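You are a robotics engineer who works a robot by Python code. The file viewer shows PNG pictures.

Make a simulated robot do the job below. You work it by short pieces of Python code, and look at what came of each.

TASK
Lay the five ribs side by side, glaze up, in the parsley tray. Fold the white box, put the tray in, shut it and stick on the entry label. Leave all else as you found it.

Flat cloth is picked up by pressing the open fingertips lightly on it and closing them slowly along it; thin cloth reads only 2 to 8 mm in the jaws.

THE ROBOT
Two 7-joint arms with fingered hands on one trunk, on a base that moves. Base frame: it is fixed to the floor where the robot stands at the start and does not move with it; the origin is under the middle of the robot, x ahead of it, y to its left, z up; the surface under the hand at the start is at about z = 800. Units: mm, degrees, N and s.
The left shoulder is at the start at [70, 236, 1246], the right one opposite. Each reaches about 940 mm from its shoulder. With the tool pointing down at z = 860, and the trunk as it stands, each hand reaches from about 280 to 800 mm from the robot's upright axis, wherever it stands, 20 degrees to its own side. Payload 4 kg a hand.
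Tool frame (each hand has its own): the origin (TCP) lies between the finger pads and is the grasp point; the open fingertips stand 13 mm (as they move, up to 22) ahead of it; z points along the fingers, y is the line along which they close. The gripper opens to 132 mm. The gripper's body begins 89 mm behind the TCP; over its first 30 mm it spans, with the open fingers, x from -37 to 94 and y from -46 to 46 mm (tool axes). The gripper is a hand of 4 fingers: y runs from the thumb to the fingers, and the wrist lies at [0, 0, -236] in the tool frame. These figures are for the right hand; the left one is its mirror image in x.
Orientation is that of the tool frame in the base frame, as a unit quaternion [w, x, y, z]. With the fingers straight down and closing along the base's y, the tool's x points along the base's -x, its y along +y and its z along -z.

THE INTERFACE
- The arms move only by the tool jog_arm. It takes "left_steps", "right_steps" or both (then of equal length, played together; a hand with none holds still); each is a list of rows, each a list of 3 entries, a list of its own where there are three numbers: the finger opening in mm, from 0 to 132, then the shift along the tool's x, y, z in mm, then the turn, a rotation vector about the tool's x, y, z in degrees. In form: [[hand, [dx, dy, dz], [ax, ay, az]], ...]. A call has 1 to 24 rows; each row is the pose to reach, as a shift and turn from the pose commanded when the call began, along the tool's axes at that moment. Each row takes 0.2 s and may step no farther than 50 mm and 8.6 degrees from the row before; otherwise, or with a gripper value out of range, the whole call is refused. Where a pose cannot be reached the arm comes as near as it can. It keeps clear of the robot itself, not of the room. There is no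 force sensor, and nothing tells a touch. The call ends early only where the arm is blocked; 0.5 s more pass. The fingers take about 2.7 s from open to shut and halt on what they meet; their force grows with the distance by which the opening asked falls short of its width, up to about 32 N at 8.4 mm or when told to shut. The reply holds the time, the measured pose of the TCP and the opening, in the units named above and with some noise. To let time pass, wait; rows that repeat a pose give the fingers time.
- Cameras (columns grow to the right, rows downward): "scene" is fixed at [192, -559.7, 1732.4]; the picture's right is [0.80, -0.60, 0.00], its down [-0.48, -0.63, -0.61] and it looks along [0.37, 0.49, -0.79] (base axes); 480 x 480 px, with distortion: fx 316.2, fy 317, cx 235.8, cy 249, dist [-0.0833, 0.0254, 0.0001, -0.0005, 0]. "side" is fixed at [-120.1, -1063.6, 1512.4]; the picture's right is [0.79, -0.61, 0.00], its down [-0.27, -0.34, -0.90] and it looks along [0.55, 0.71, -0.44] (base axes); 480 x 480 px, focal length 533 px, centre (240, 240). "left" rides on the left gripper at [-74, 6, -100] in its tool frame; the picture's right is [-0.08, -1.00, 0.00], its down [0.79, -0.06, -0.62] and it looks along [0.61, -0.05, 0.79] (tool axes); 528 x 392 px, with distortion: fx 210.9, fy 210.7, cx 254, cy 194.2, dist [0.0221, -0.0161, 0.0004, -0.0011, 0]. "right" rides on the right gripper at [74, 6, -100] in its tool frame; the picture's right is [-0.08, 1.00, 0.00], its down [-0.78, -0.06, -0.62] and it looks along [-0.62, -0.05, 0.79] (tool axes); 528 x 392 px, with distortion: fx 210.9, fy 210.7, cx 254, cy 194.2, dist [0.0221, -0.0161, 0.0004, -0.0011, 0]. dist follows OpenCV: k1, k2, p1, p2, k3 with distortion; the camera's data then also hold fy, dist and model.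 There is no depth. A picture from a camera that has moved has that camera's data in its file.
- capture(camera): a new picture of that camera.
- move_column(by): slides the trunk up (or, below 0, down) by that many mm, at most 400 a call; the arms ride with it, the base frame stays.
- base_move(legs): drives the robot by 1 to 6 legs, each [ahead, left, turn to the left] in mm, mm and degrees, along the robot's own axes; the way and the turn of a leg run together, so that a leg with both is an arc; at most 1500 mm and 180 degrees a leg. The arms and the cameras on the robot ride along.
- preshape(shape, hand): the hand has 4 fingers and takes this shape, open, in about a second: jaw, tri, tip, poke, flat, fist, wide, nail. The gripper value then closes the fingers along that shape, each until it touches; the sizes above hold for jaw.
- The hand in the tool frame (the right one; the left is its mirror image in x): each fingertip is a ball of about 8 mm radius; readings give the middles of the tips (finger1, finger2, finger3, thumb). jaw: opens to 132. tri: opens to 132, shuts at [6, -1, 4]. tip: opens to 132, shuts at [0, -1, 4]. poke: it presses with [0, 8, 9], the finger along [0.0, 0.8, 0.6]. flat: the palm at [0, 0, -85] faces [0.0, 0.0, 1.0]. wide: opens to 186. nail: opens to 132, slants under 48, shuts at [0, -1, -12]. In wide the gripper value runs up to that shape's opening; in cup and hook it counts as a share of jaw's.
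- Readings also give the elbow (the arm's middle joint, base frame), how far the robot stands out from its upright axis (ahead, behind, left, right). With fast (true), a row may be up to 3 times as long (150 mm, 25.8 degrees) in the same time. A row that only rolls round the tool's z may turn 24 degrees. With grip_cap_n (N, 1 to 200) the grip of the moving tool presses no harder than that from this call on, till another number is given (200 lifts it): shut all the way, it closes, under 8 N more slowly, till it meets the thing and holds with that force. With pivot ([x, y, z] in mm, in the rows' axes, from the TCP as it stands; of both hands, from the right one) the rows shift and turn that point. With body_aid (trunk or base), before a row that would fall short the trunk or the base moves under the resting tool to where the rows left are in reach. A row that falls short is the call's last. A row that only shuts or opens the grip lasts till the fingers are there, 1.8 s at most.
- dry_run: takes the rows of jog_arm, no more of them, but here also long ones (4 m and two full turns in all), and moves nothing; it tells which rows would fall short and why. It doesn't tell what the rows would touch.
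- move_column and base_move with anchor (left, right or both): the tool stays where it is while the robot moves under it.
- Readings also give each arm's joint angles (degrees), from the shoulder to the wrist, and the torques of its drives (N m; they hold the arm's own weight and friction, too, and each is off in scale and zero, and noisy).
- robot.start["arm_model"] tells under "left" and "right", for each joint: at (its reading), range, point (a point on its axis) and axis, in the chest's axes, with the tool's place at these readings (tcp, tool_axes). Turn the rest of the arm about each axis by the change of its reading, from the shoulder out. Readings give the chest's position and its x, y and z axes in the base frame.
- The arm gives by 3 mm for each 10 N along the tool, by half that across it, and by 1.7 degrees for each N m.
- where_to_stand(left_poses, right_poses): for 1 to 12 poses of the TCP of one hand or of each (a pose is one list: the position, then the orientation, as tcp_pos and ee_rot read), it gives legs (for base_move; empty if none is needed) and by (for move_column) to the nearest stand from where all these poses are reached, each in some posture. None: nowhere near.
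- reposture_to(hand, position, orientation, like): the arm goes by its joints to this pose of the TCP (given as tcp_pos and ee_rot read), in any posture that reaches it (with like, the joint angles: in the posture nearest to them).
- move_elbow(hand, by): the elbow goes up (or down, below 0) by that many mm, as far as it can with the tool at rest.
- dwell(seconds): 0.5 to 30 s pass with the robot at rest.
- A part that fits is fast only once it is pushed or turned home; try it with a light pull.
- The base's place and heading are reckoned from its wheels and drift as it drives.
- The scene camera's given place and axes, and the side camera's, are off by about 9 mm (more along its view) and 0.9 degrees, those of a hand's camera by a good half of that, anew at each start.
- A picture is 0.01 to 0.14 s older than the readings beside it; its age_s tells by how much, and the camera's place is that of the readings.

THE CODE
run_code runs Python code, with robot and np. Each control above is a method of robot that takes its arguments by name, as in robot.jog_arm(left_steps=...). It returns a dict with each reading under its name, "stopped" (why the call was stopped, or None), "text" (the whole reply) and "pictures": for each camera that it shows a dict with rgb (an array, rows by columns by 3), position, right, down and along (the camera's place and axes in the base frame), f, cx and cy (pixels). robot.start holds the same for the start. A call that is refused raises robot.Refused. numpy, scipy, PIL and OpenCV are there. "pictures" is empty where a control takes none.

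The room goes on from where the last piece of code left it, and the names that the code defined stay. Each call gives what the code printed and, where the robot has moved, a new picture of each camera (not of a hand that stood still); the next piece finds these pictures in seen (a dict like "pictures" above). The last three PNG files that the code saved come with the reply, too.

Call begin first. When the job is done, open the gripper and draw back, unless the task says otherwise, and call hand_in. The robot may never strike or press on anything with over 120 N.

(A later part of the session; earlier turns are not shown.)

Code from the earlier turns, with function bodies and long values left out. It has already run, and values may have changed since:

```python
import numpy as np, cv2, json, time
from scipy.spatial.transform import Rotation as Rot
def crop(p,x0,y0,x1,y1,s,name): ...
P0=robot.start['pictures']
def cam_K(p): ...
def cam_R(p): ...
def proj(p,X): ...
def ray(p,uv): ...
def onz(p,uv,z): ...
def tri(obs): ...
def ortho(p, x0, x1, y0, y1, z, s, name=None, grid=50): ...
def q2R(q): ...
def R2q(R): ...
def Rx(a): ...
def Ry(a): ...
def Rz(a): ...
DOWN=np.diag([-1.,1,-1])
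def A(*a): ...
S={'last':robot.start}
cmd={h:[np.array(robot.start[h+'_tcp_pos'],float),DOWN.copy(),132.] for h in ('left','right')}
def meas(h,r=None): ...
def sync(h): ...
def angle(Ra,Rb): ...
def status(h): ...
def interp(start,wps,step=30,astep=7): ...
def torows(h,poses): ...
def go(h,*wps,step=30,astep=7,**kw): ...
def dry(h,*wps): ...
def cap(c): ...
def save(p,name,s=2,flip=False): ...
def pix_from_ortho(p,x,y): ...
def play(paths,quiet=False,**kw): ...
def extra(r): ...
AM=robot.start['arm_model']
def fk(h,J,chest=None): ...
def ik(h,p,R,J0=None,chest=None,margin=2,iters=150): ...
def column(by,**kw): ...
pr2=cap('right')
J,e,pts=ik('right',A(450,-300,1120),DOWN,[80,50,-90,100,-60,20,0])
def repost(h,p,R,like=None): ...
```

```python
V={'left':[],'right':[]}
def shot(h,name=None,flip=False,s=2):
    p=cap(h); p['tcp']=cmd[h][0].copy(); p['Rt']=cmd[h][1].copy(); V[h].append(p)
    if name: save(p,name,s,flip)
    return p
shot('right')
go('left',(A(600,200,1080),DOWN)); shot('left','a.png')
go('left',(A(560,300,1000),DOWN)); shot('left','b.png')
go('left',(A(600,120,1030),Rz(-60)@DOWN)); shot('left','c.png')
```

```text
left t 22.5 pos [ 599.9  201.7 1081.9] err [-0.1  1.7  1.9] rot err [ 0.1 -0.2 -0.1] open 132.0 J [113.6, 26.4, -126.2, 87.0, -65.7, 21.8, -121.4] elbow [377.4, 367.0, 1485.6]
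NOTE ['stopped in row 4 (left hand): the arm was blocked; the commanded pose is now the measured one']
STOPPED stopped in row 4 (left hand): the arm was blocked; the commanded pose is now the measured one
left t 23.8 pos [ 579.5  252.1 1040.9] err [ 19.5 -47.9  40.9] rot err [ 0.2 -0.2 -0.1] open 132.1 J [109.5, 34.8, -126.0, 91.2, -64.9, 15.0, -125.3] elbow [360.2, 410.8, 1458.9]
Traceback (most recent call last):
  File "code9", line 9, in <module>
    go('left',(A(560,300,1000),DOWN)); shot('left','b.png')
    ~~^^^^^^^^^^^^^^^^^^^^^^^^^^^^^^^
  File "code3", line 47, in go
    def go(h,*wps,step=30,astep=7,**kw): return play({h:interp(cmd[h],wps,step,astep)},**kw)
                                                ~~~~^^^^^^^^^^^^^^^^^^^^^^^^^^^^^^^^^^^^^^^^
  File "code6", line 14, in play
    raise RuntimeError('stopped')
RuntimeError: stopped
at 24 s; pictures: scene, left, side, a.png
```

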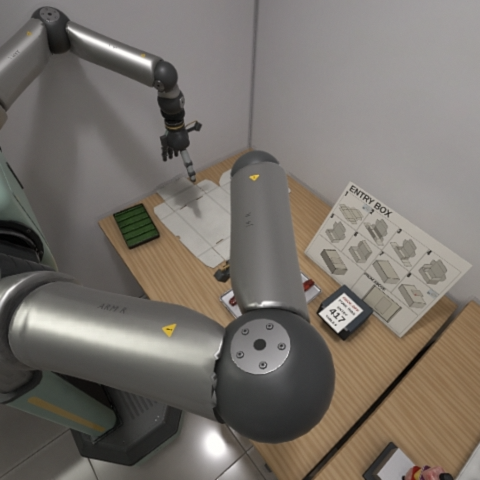

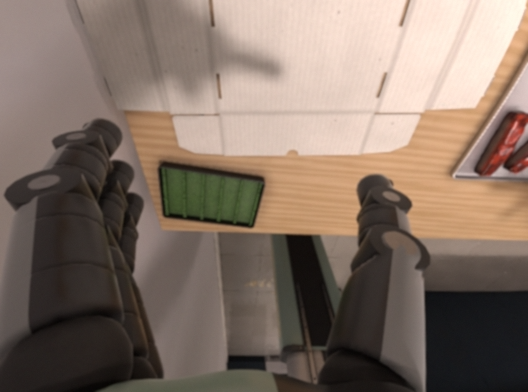

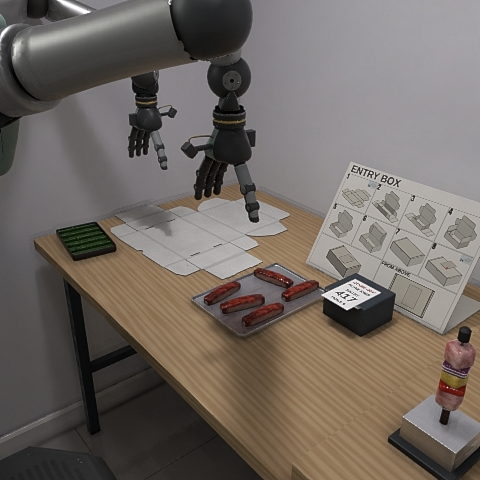

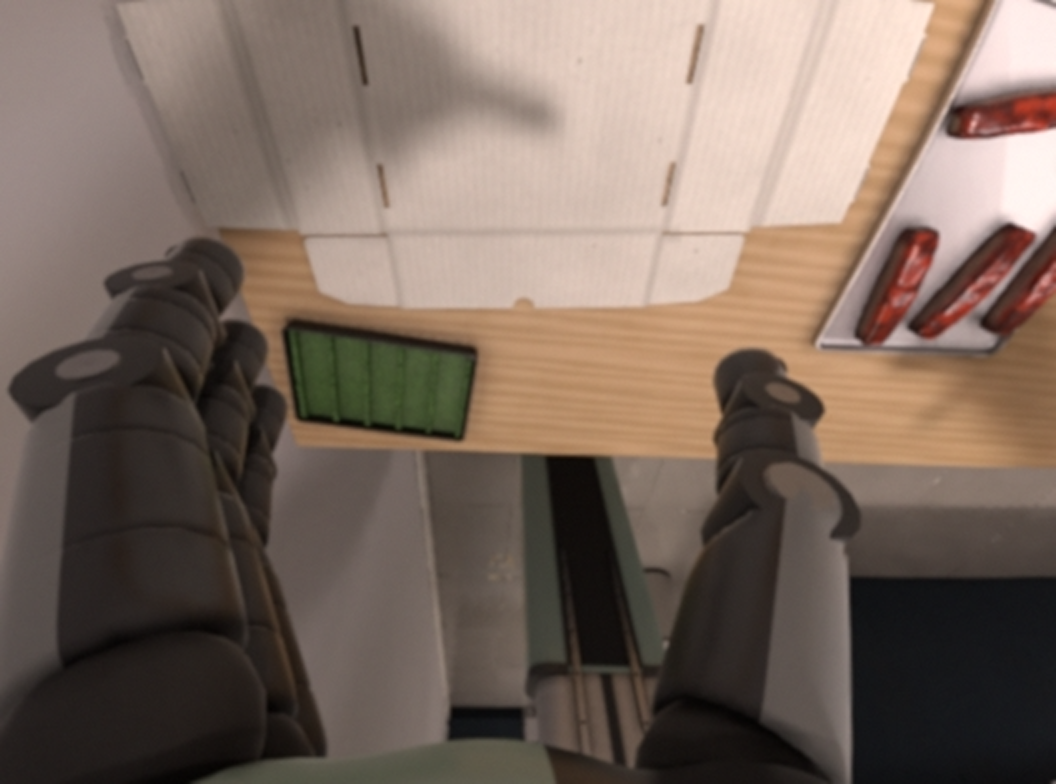

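```python
print(S['last']['text'])
pl2=seen['left']
go('left',(A(580,170,1060),DOWN)); print(S['last']['stands out'])
p=shot('left','a.png')
ortho(V['left'][0],250,800,-300,550,800,1.3,'b.png')
```

```text
time: 23.8
left_tcp_pos: [579.5, 252.1, 1040.9]
left_ee_rot: [0.002, 0.001, 1.0, 0.002]
left_opening: 132.1
left_shape: jaw
left_fingertips: [[-23.8, 74.3, 5.4], [0.2, 74.6, 4.2], [22.6, 73.8, 4.9], [0.1, -76.5, 4.8]]
left_joint angles: [109.5, 34.8, -126.0, 91.2, -64.9, 15.0, -125.3]
left_joint torques: [23.49, -0.81, 7.72, -2.76, -0.17, -0.01, -0.12]
left_elbow: [360.2, 410.8, 1458.9]
right_tcp_pos: [450.1, -300.0, 1119.7]
right_ee_rot: [0.003, -0.002, 1.0, 0.002]
right_opening: 131.8
right_shape: jaw
right_fingertips: [[23.6, 74.1, 4.5], [0.8, 73.9, 4.6], [-23.5, 74.1, 4.8], [-0.1, -74.2, 3.8]]
right_joint angles: [121.0, 57.3, -118.1, 121.2, -80.0, 12.8, 60.8]
right_joint torques: [14.14, -5.3, 8.14, -1.47, -0.08, 0.16, 0.03]
right_elbow: [257.7, -512.0, 1471.6]
left joints allow a turn about the tool's z of: [50.0, -300.0]
trunk travel left (down, up): [-857.0, 83.0]
robot x, y, heading: [0.8, -0.0, -0.0]
stands out: [678.0, 288.0, 496.0, 593.0]
chest position: [5.2, -1.4, 1376.5]
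chest axes: [[1.0, 0.0, -0.0038], [0.0, 1.0, 0.0013], [0.0038, -0.0013, 1.0]]
stopped in row 4 (left hand): the arm was blocked; the commanded pose is now the measured one
left t 25.0 pos [ 578.2  172.6 1060.6] err [-1.8  2.6  0.6] rot err [-0.2  0.1 -0. ] open 132.1 J [109.0, 26.4, -120.9, 90.5, -67.4, 16.7, -117.2] elbow [378.9, 364.4, 1468.1]
[679.0, 288.0, 448.0, 591.0]
at 25 s; pictures: scene, left, side, a.png, b.png
```

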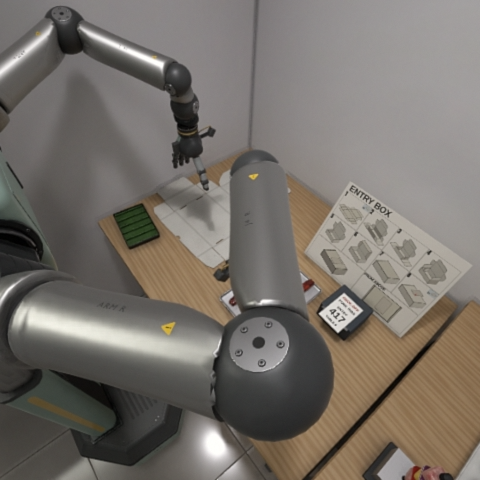

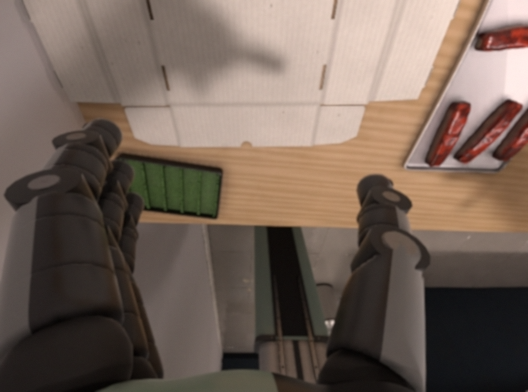

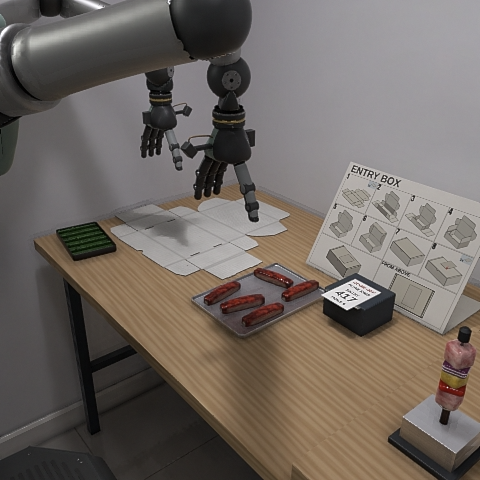

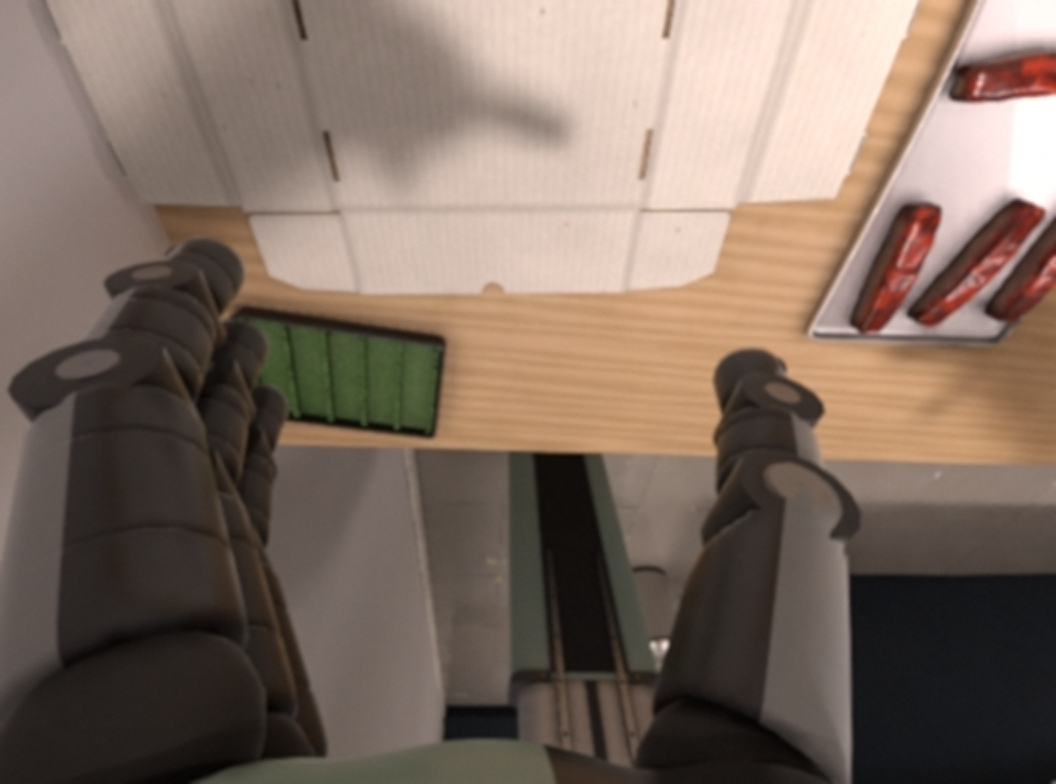

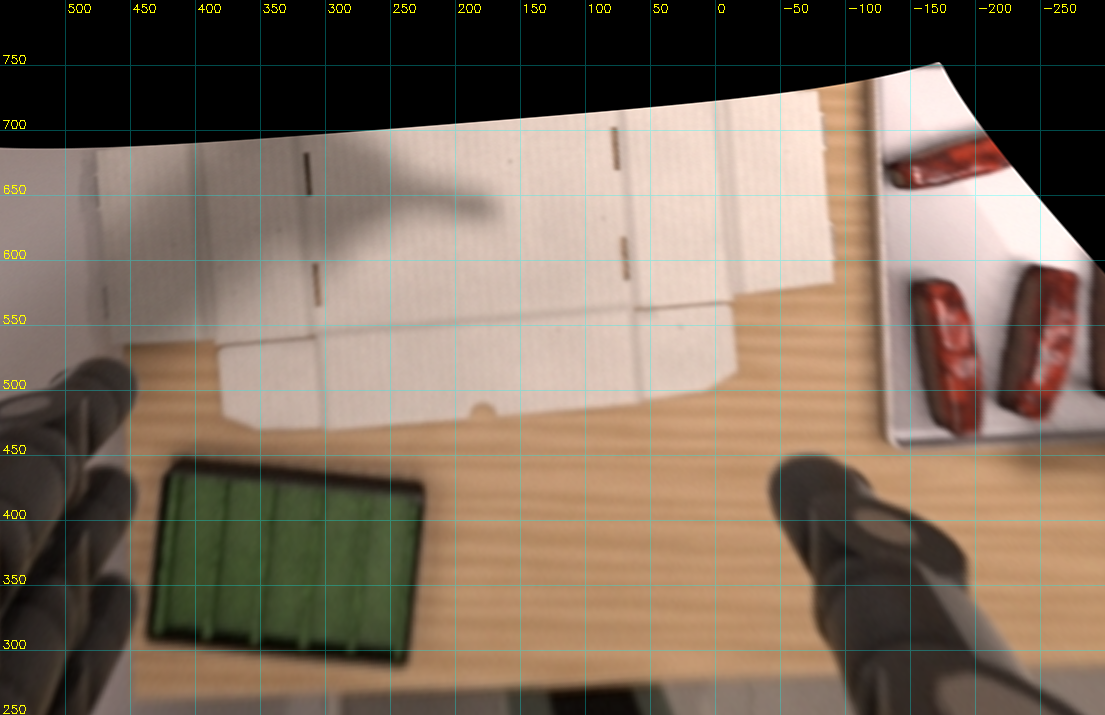

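```python
def base(legs,**kw):
    r=robot.base_move(legs=legs,**kw); S['last']=r; print(extra(r),r['stopped'],r['robot x, y, heading'],r['stands out'])
    for h in cmd: sync(h)
base([[0,-110,0]])
def leftout(): 
    r=S['last']; return r['robot x, y, heading'][1]+r['stands out'][2]
def play(paths,quiet=False,chunk=24,**kw):
    n=max(len(v) for v in paths.values())
    paths={h:list(v)+[v[-1]]*(n-len(v)) for h,v in paths.items()}
    i=0
    while i<n:
        c=chunk
        if 'left' in paths:
            # short chunks when the elbow is near the wall
            room=470-(S['last']['left_elbow'][1]+85); c=1;d=0;prev=cmd['left']
            for k,w in enumerate(paths['left'][i:i+chunk]):
                d+=np.linalg.norm(w[0]-prev[0])*.7+angle(w[1],prev[1])*2.5; prev=w
                if d>max(room,12): break
                c=k+1
        args={h+'_steps':torows(h,v[i:i+c]) for h,v in paths.items()}
        e0=S['last']['left_elbow'][1]
        r=robot.jog_arm(**args,**kw); S['last']=r
        for h,v in paths.items(): cmd[h]=list(v[i:i+c][-1])
        ex=extra(r)
        if ex: print('NOTE',ex)
        if r['stopped'] or 'out of reach' in r['text'] or 'short by' in r['text']:
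            print('STOPPED',r['stopped'])
            for h in paths: status(h); sync(h)
            raise RuntimeError('stopped')
        if r['left_elbow'][1]>385 and r['left_elbow'][1]>e0+1:
            for h in paths: status(h)
            raise RuntimeError('left elbow near wall')
        i+=c
    if not quiet:
        for h in paths: status(h)
    return r
V={'left':[],'right':[]}
go('left',(A(640,60,1060),DOWN)); shot('left')
go('left',(A(600,130,1040),Rz(90)@DOWN),astep=8); shot('left','a.png')
go('left',(A(520,150,1040),Rz(180)@DOWN),astep=8); shot('left','b.png',True)
```

```text
[] None [-0.6, -114.8, -0.2] [679.0, 288.0, 445.0, 594.0]
left t 27.9 pos [ 639.3   61.8 1060.3] err [-0.7  1.8  0.3] rot err [-0.1  0.2 -0.1] open 132.1 J [106.5, 18.7, -123.7, 72.0, -67.3, 23.4, -126.6] elbow [396.7, 208.7, 1454.9]
left t 31.3 pos [ 599.4  131.8 1039.4] err [-0.6  1.8 -0.6] rot err [ 0.1 -0.1  0. ] open 132.1 J [102.1, 33.6, -115.0, 83.2, -72.8, 11.9, -40.9] elbow [371.3, 291.0, 1428.6]
left t 37.3 pos [ 519.9  151.2 1038.5] err [-0.1  1.2 -1.5] rot err [0.1 0.1 0.1] open 132.1 J [104.2, 45.3, -114.4, 103.6, -74.0, 6.3, 57.2] elbow [329.1, 351.6, 1430.1]
at 37 s; pictures: scene, right, left, side, a.png, b.png
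```

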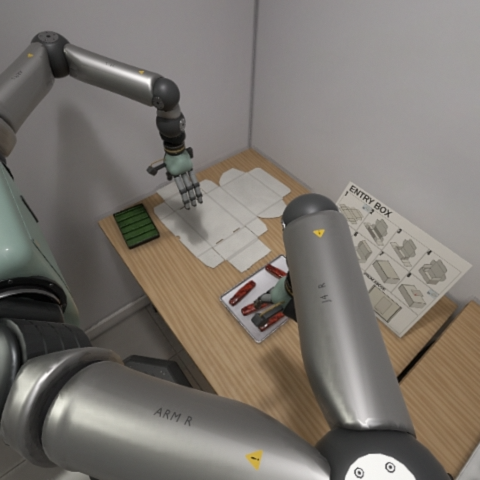

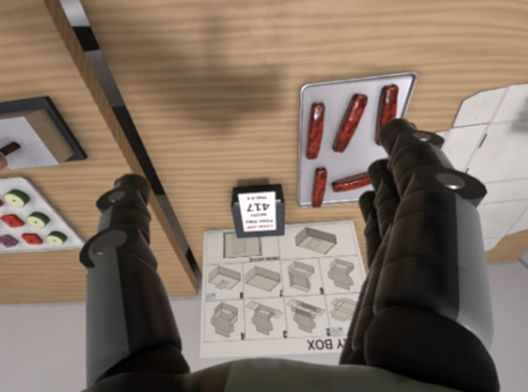

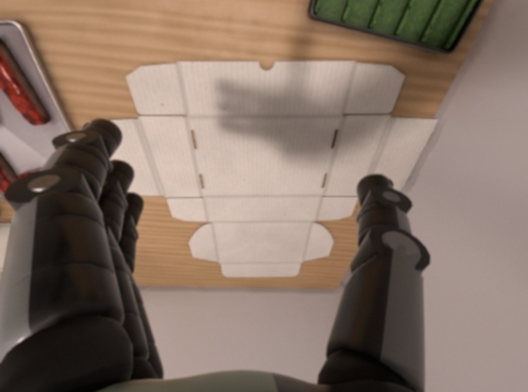

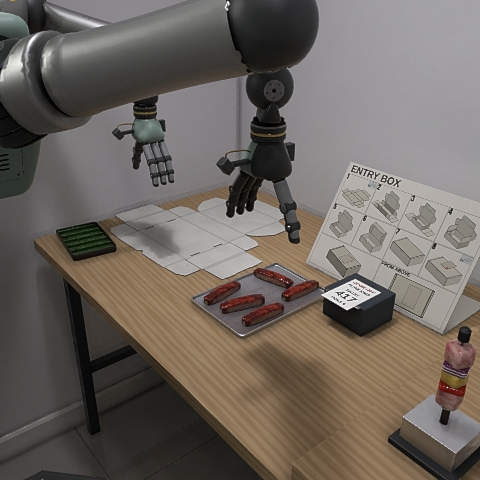

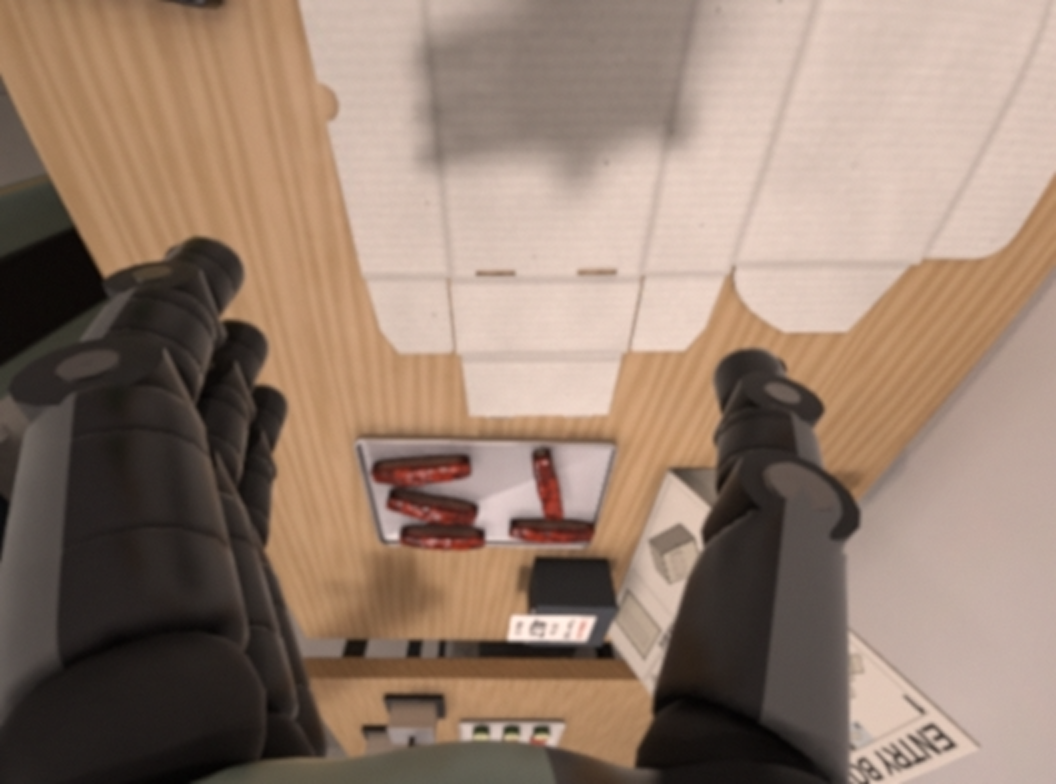

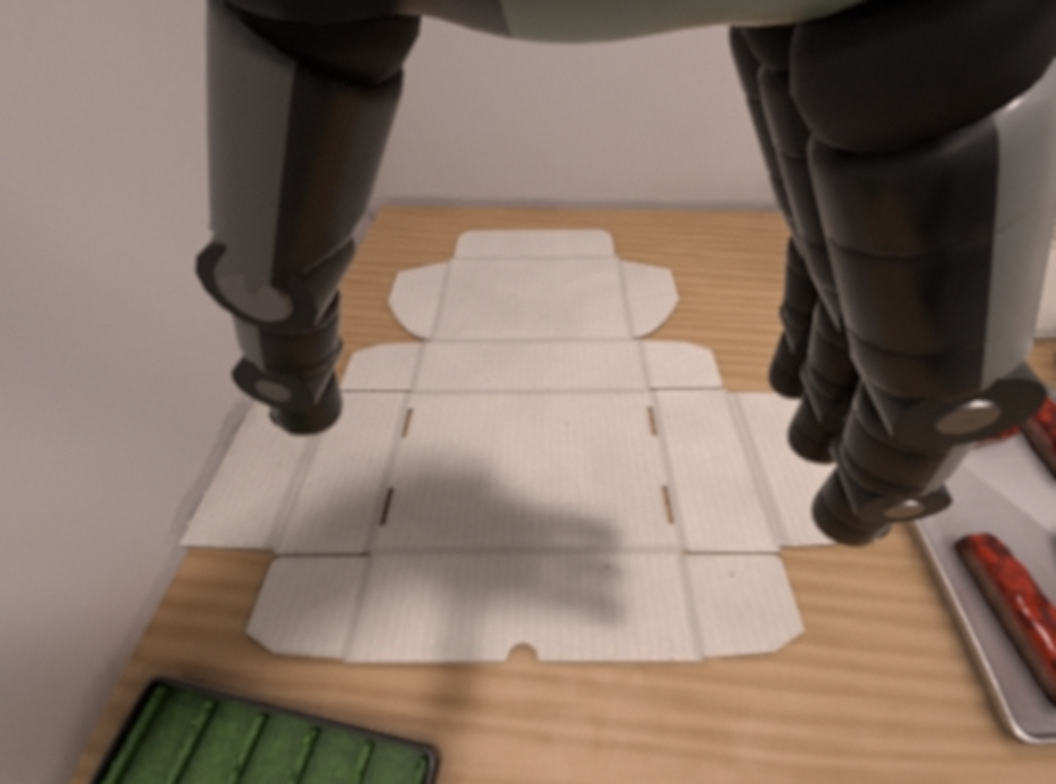

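```python
go('left',(A(640,130,980),Rz(180)@Ry(-10)@DOWN)); shot('left','a.png',True)
go('left',(A(430,170,960),Rz(195)@DOWN)); shot('left','b.png',True)
shot('right')
go('right',(A(500,-130,1030),DOWN)); shot('right')
go('right',(A(560,-100,1000),Rz(60)@DOWN)); shot('right','c.png',True)
```

```text
left t 39.7 pos [641.1 128.7 980.3] err [ 1.1 -1.3  0.3] rot err [ 0.1  0.2 -0. ] open 132.1 J [91.5, 12.9, -125.0, 42.3, -75.7, 31.2, 29.9] elbow [413.3, 176.4, 1371.4]
left t 41.9 pos [428.4 170.  956.9] err [-1.6  0.  -3.1] rot err [-0.3 -0.  -0.1] open 132.1 J [93.3, 55.7, -116.0, 117.3, -67.9, -8.8, 74.3] elbow [289.7, 396.9, 1379.4]
Traceback (most recent call last):
  File "code12", line 3, in <module>
    go('left',(A(430,170,960),Rz(195)@DOWN)); shot('left','b.png',True)
    ~~^^^^^^^^^^^^^^^^^^^^^^^^^^^^^^^^^^^^^^
  File "code3", line 47, in go
    def go(h,*wps,step=30,astep=7,**kw): return play({h:interp(cmd[h],wps,step,astep)},**kw)
                                                ~~~~^^^^^^^^^^^^^^^^^^^^^^^^^^^^^^^^^^^^^^^^
  File "code11", line 33, in play
    raise RuntimeError('left elbow near wall')
RuntimeError: left elbow near wall
at 42 s; pictures: scene, left, side, a.png
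```

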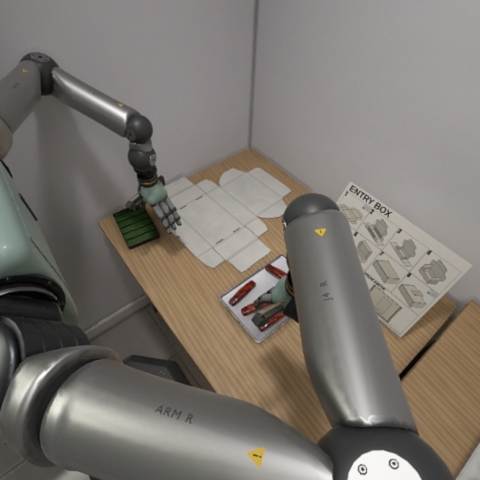

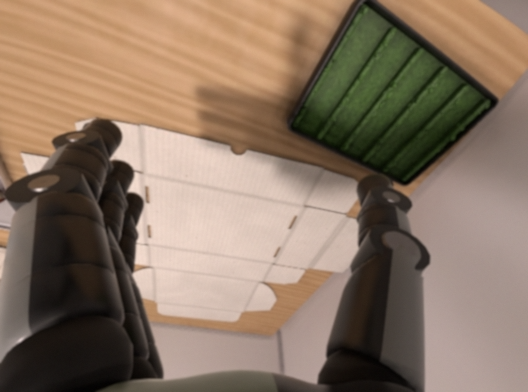

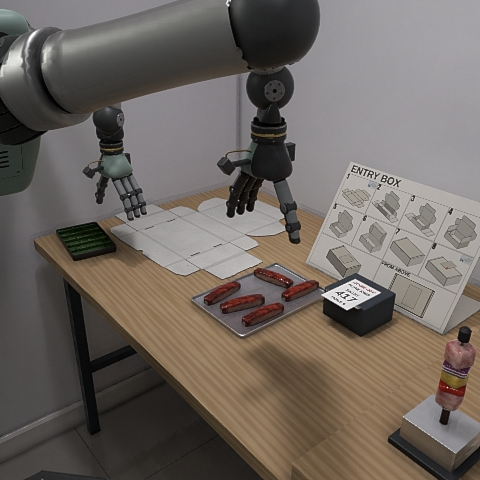

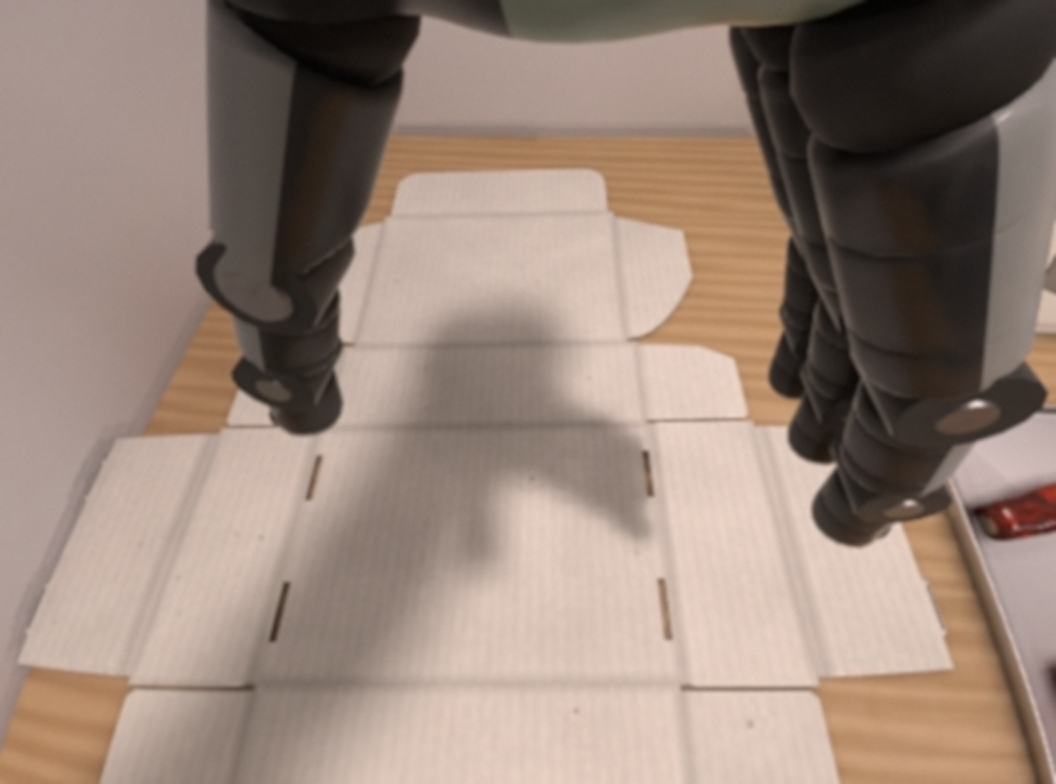

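```python
shot('left')
def elbow_sweep(h,p,R,chest=None,n=40):
    rng=np.random.default_rng(0); out=[]
    for k in range(n):
        J0=np.array([rng.uniform(0,140),rng.uniform(0,80),rng.uniform(-140,0),rng.uniform(30,130),rng.uniform(-80,40),rng.uniform(-40,60),rng.uniform(-100,100)])
        J,e,pts=ik(h,p,R,J0,chest,iters=60)
        if e<3e-3: out.append((pts[3],J))
    out.sort(key=lambda a:a[0][2]); return out
o=elbow_sweep('left',*cmd['left'][:2])
for e,J in o[::3]: print(e.round(0),J.round(0))
```

```text
[ 276.  401. 1318.] [ 73.  57. -89. 115. -82. -14.  72.]
[ 276.  401. 1318.] [ 73.  57. -89. 115. -82. -14.  72.]
[ 276.  401. 1319.] [ 74.  57. -89. 115. -82. -14.  72.]
[ 276.  401. 1320.] [ 74.  57. -90. 115. -81. -13.  72.]
[ 277.  401. 1323.] [ 75.  57. -91. 115. -81. -13.  72.]
[ 283.  399. 1345.] [  83.   57. -101.  116.  -76.  -11.   73.]
[ 289.  397. 1364.] [  89.   56. -109.  116.  -72.   -9.   74.]
[ 290.  396. 1367.] [  90.   56. -111.  117.  -71.   -9.   74.]
[ 310.  374. 1428.] [ 107.   49. -134.  118.  -57.   -4.   78.]
[ 322.  353. 1460.] [ 114.   44. -145.  119.  -49.   -2.   81.]
at 42 s; pictures: none, as the robot has not moved
```

```python
go('left',(A(540,190,1060),Rz(180)@DOWN)); shot('left')
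shot('right')
go('right',(A(500,-130,1030),DOWN)); shot('right','a.png',True)
go('right',(A(560,-110,1000),Rz(70)@DOWN)); shot('right','c.png',True)
```

```text
left t 45.2 pos [ 539.6  191.3 1058.7] err [-0.4  1.3 -1.3] rot err [-0.1  0.2  0.3] open 132.1 J [107.3, 47.7, -116.8, 98.7, -74.5, 9.4, 49.8] elbow [315.8, 363.3, 1443.2]
right t 47.7 pos [ 500.7 -129.9 1031.6] err [0.7 0.1 1.6] rot err [-0.3  0.1  0.1] open 131.8 J [103.7, 10.5, -114.5, 96.8, -66.8, 10.8, 85.5] elbow [412.3, -381.4, 1446.9]
right t 50.9 pos [ 561.1 -111.9 1000.9] err [ 1.1 -1.9  0.9] rot err [-0.2  0.3 -0.4] open 131.8 J [104.2, 0.1, -127.3, 79.6, -55.4, 20.5, 11.5] elbow [410.3, -322.6, 1452.7]
at 51 s; pictures: scene, right, left, side, a.png, c.png
```

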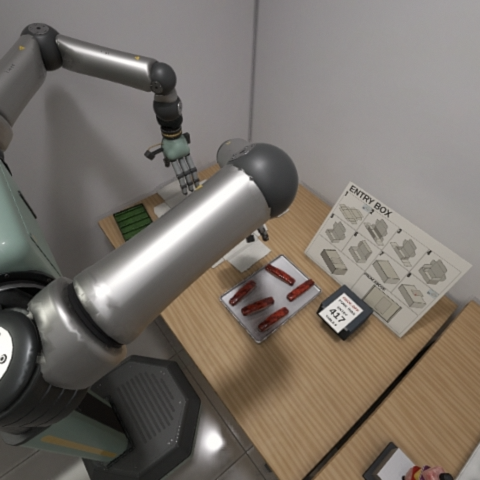

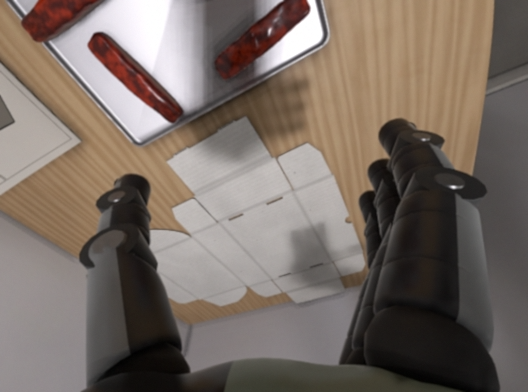

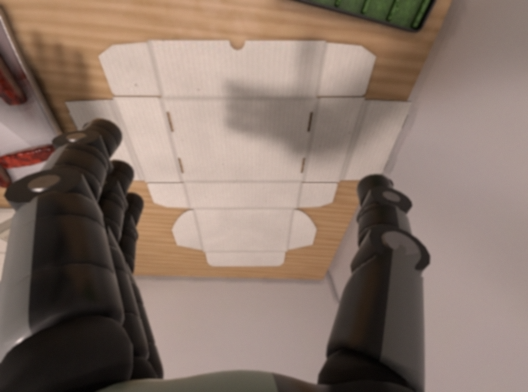

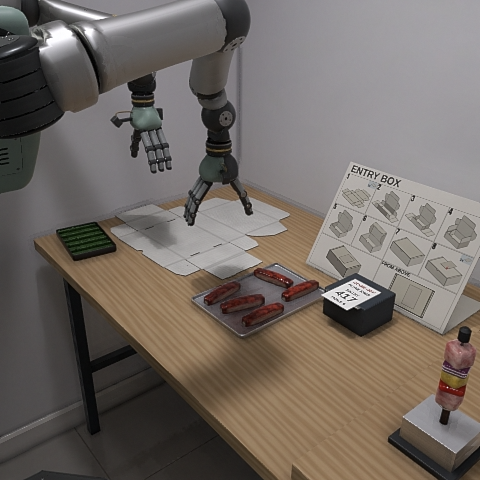

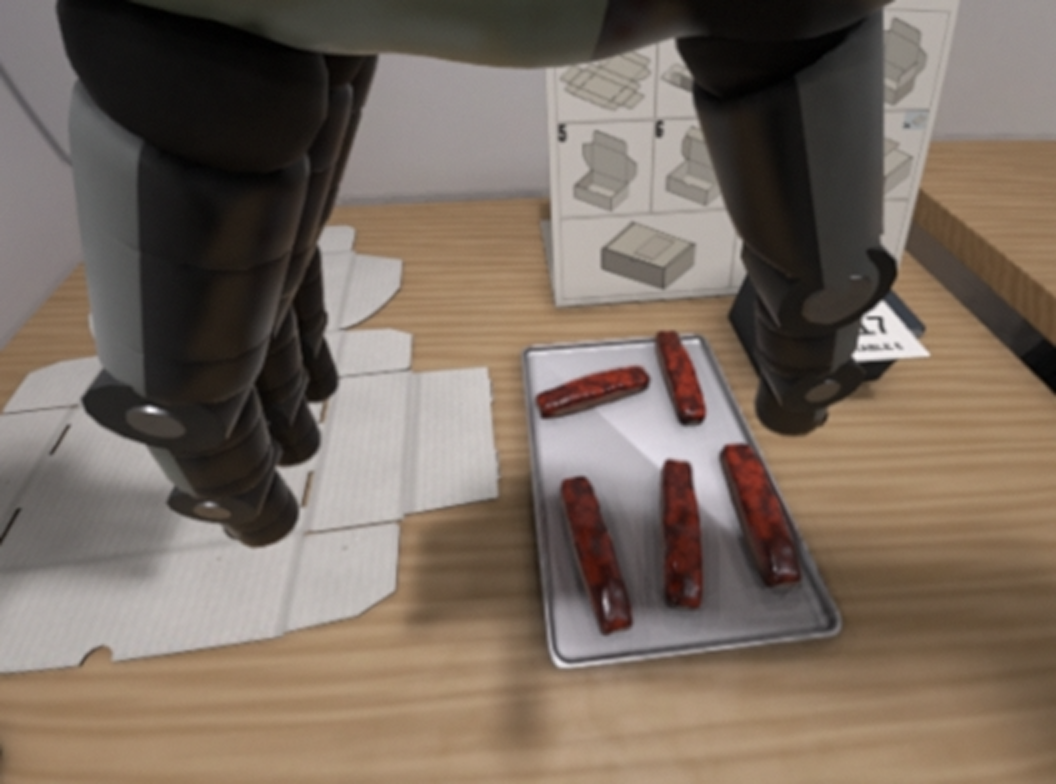

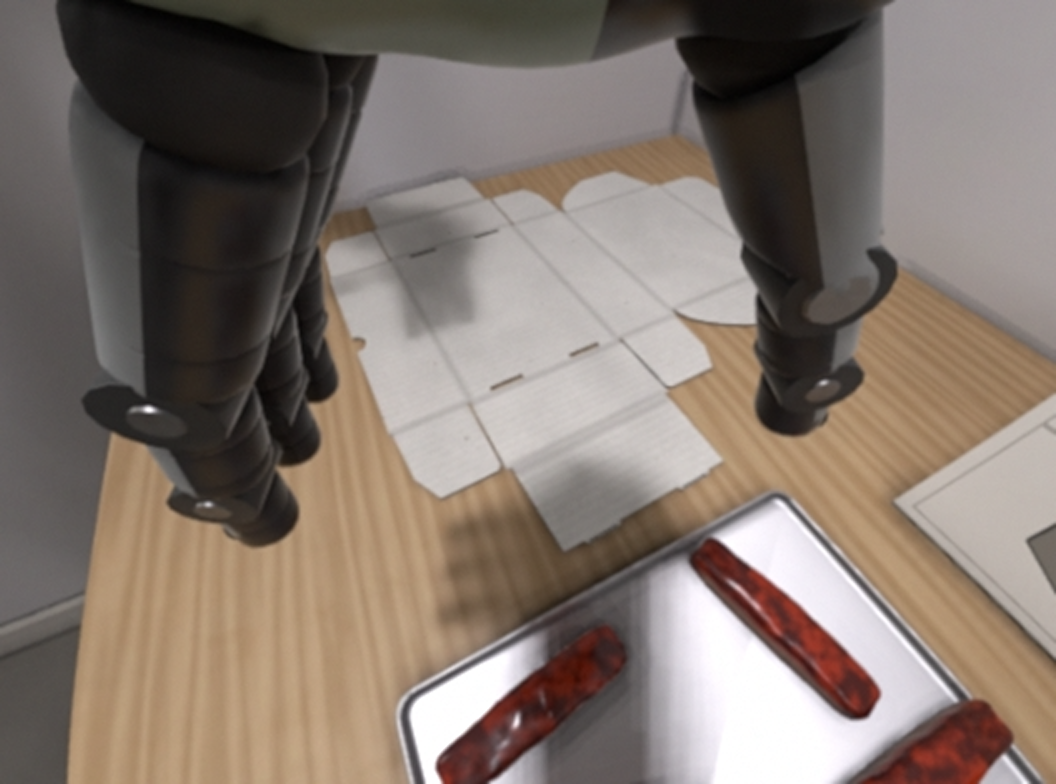

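```python
from scipy.optimize import least_squares
def gray(im): return cv2.cvtColor(im,cv2.COLOR_RGB2GRAY).astype(np.float32)
def patch(p,x,y,z,half,s=2):
    g=gray(ortho(p,x-half,x+half,y-half,y+half,z,s,None,0)); 
    g=np.log(g+10); return cv2.GaussianBlur(g,(0,0),1.5)-cv2.GaussianBlur(g,(0,0),10)
def match(pref,p,x,y,z,half=22,srch=16,s=2):
    T=patch(pref,x,y,z,half+10)[20:-20,20:-20]; I=patch(p,x,y,z,half+srch+10)[20:-20,20:-20]
    r=cv2.matchTemplate(I,T,cv2.TM_CCOEFF_NORMED); _,m,_,(c,rw)=cv2.minMaxLoc(r)
    if c in (0,r.shape[1]-1) or rw in (0,r.shape[0]-1): return None,0
    dc=.5*(r[rw,c-1]-r[rw,c+1])/(r[rw,c-1]-2*r[rw,c]+r[rw,c+1]); dr=.5*(r[rw-1,c]-r[rw+1,c])/(r[rw-1,c]-2*r[rw,c]+r[rw+1,c])
    return A(x-((rw+dr)/s-srch),y-((c+dc)/s-srch),z),m
ref=V['left'][2]
ortho(ref,430,1050,-150,520,800,1.6,'a.png')
ortho(V['left'][3],430,1050,-150,520,800,1.6,'b.png')
```

```text
at 51 s; pictures: a.png, b.png
```

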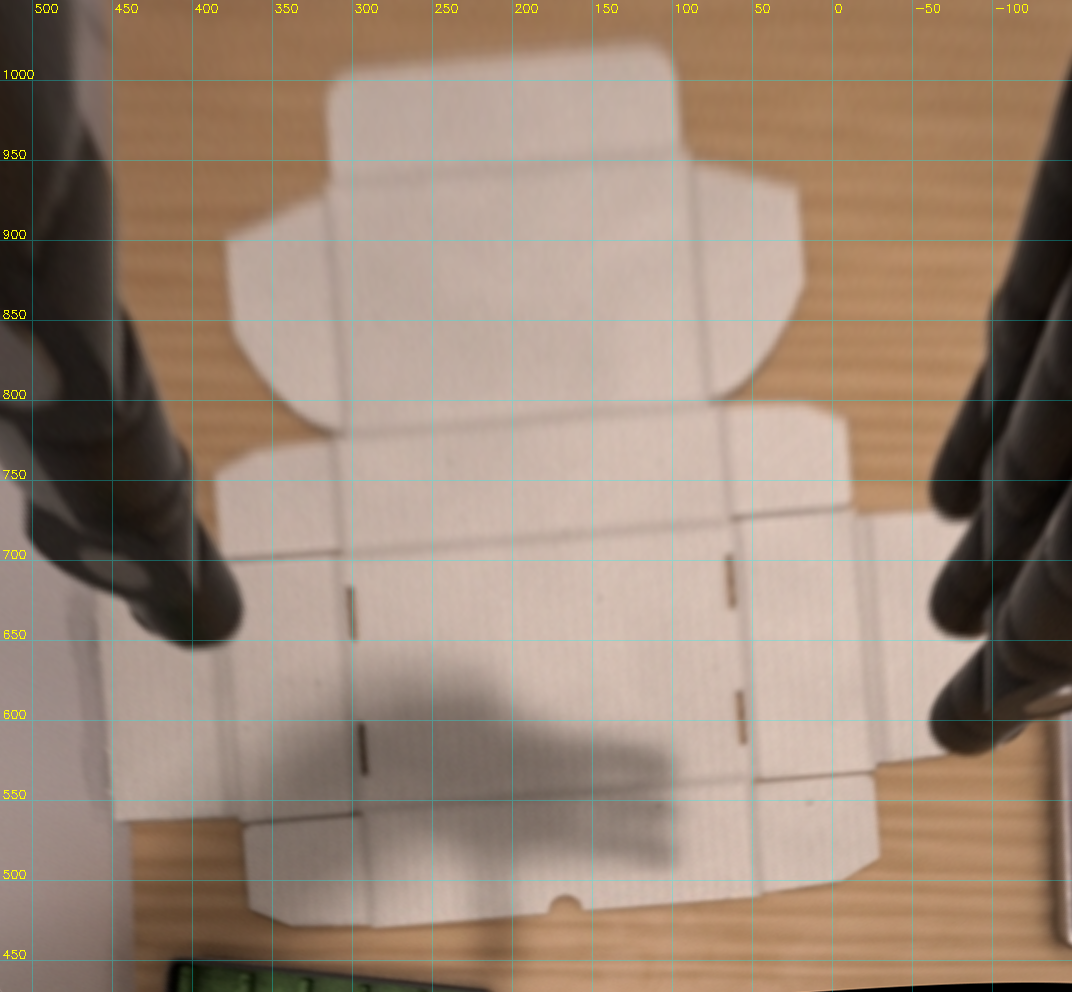

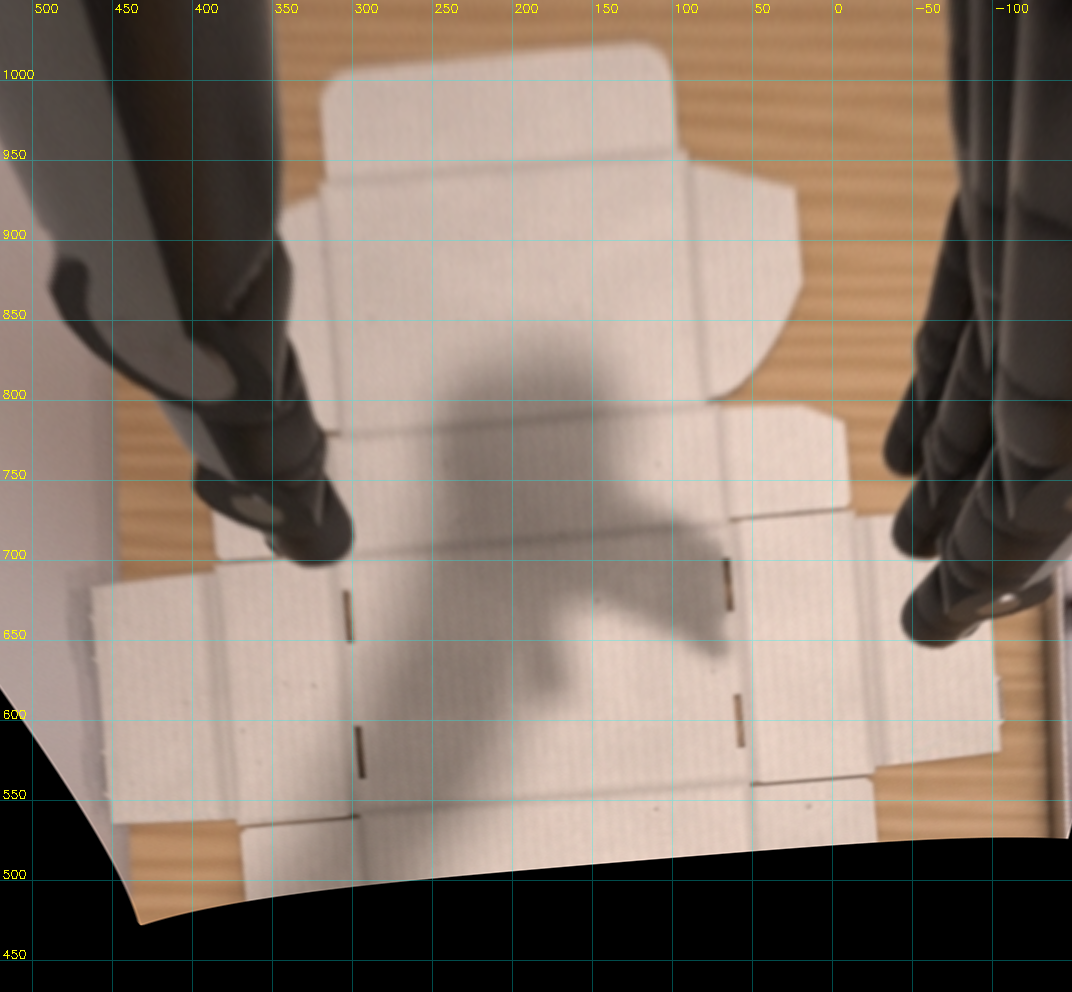

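```python
pts0=[(582,294),(667,301),(601,57),(687,64),(485,167),(482,362),(510,-27),(568,-25),(730,-15),(790,-5),(800,73),(780,312),(930,23),(953,92),(1020,105),(1000,312),(900,378),(757,385),(537,370),(562,48),(541,296),(726,60),(875,18)]
obs=[]
for h in V:
    for vi,p in enumerate(V[h]):
        for k,(x,y) in enumerate(pts0):
            uv=proj(p,A(x,y,800))
            if not(20<uv[0]<508 and 15<uv[1]<380): continue
            X,m=match(ref,p,x,y,800,srch=20)
            if X is not None and m>.75: obs.append((h,vi,k,proj(p,X),m))
print(len(obs),[(h,vi,sum(1 for o in obs if o[0]==h and o[1]==vi)) for h in V for vi in range(len(V[h]))])
def corr(p,c):
    q=dict(p); R=cam_R(p); q['position']=p['position']+R.T@c[:3]; R2=Rot.from_rotvec(np.radians(c[3:6])).as_matrix()@R
    q['right'],q['down'],q['along']=R2; return q
def res(v):
    C={'left':v[:6],'right':v[6:12]}; z=v[12]; XY=v[13:].reshape(-1,2); out=[]
    cams={(h,i):corr(p,C[h]) for h in V for i,p in enumerate(V[h])}
    for h,vi,k,uv,m in obs: out+=list(proj(cams[h,vi],A(*XY[k],z))-uv)
    return np.r_[out,v[:3]/10,v[3:6]/1,v[6:9]/10,v[9:12]/1]
sol=least_squares(res,np.r_[np.zeros(12),802,np.array(pts0,float).ravel()],loss='soft_l1',f_scale=.7)
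print(sol.x[:13].round(2),np.median(np.abs(sol.fun)),np.sqrt(np.mean(sol.fun**2)))
cov=np.linalg.pinv(sol.jac.T@sol.jac)*.25; print(np.sqrt(np.diag(cov))[:13].round(2))
print(sol.x[13:].reshape(-1,2).round(1))
```

```text
122 [('left', 0, 7), ('left', 1, 13), ('left', 2, 23), ('left', 3, 17), ('left', 4, 10), ('left', 5, 21), ('right', 0, 4), ('right', 1, 10), ('right', 2, 17)]
[ 2.410e+00  3.400e-01  3.680e+00 -1.000e-02 -4.000e-01 -4.900e-01
  5.900e-01  3.000e+00  9.000e-02  9.000e-02 -7.000e-02  4.000e-02
  8.016e+02] 0.1583969206131286 0.27302807727456924
[0.62 1.02 1.62 0.09 0.09 0.08 0.73 1.18 1.55 0.1  0.09 0.06 1.59]
[[ 582.6  299.2]
 [ 666.4  305.5]
 [ 599.8   64.8]
 [ 684.8   71.6]
 [ 486.   173.1]
 [ 483.9  367. ]
 [ 510.2  -17.8]
 [ 567.2  -16. ]
 [ 726.7   -6. ]
 [ 785.8    3.9]
 [ 796.2   79.9]
 [ 779.1  316.5]
 [ 923.5   30.7]
 [ 946.9   98.8]
 [1012.7  111.6]
 [ 995.6  316.6]
 [ 899.   382. ]
 [ 757.7  389. ]
 [ 538.3  375.4]
 [ 561.5   55.9]
 [ 542.1  301.3]
 [ 723.4   67.3]
 [ 869.8   25.8]]
at 51 s; pictures: none, as the robot has not moved
```

```python
CC={'left':sol.x[:6].copy(),'right':sol.x[6:12].copy()}
BP=np.c_[sol.x[13:].reshape(-1,2),np.full(len(pts0),sol.x[12])]
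refc=corr(ref,CC['left'])
for c in ('scene','side'):
    p=P0[c]; cc=np.zeros(6)
    for it,sr in enumerate((50,12)):
        q=corr(p,cc); ob=[]
        for X in BP:
            Y,m=match(refc,q,X[0],X[1],X[2],half=34,srch=sr)
            if Y is not None and m>.7: ob.append((X,proj(q,Y)))
        s2=least_squares(lambda v:np.r_[np.concatenate([proj(corr(p,v),X)-uv for X,uv in ob]),v[:3]/20,v[3:]/2],cc,loss='cauchy',f_scale=1.5 if it==0 else .5)
        cc=s2.x; print(c,len(ob),cc.round(2),np.median(np.abs(s2.fun)).round(2))
    CC[c]=cc
def cap(c):
    r=robot.capture(camera=c); return corr(r['pictures'][c],CC[c])
V={h:[corr(p,CC[h]) for p in V[h]] for h in V}
ortho(corr(P0['scene'],CC['scene']),250,1050,-600,550,801,1,'a.png')
ortho(V['left'][4],260,500,180,480,828,3.5,'b.png',20)
ortho(V['left'][0],260,500,180,480,828,3.5,'c.png',20)
```

```text
scene 19 [ 1.49  1.42  5.5   0.26 -0.48  0.41] 0.1
scene 19 [ 1.7   2.01  6.03  0.23 -0.47  0.39] 0.09
side 8 [ 4.48  2.06 -4.22  0.59  0.02  0.55] 0.11
side 10 [ 2.46  1.68 -6.86  0.6  -0.07  0.59] 0.09
at 51 s; pictures: a.png, b.png, c.png
```

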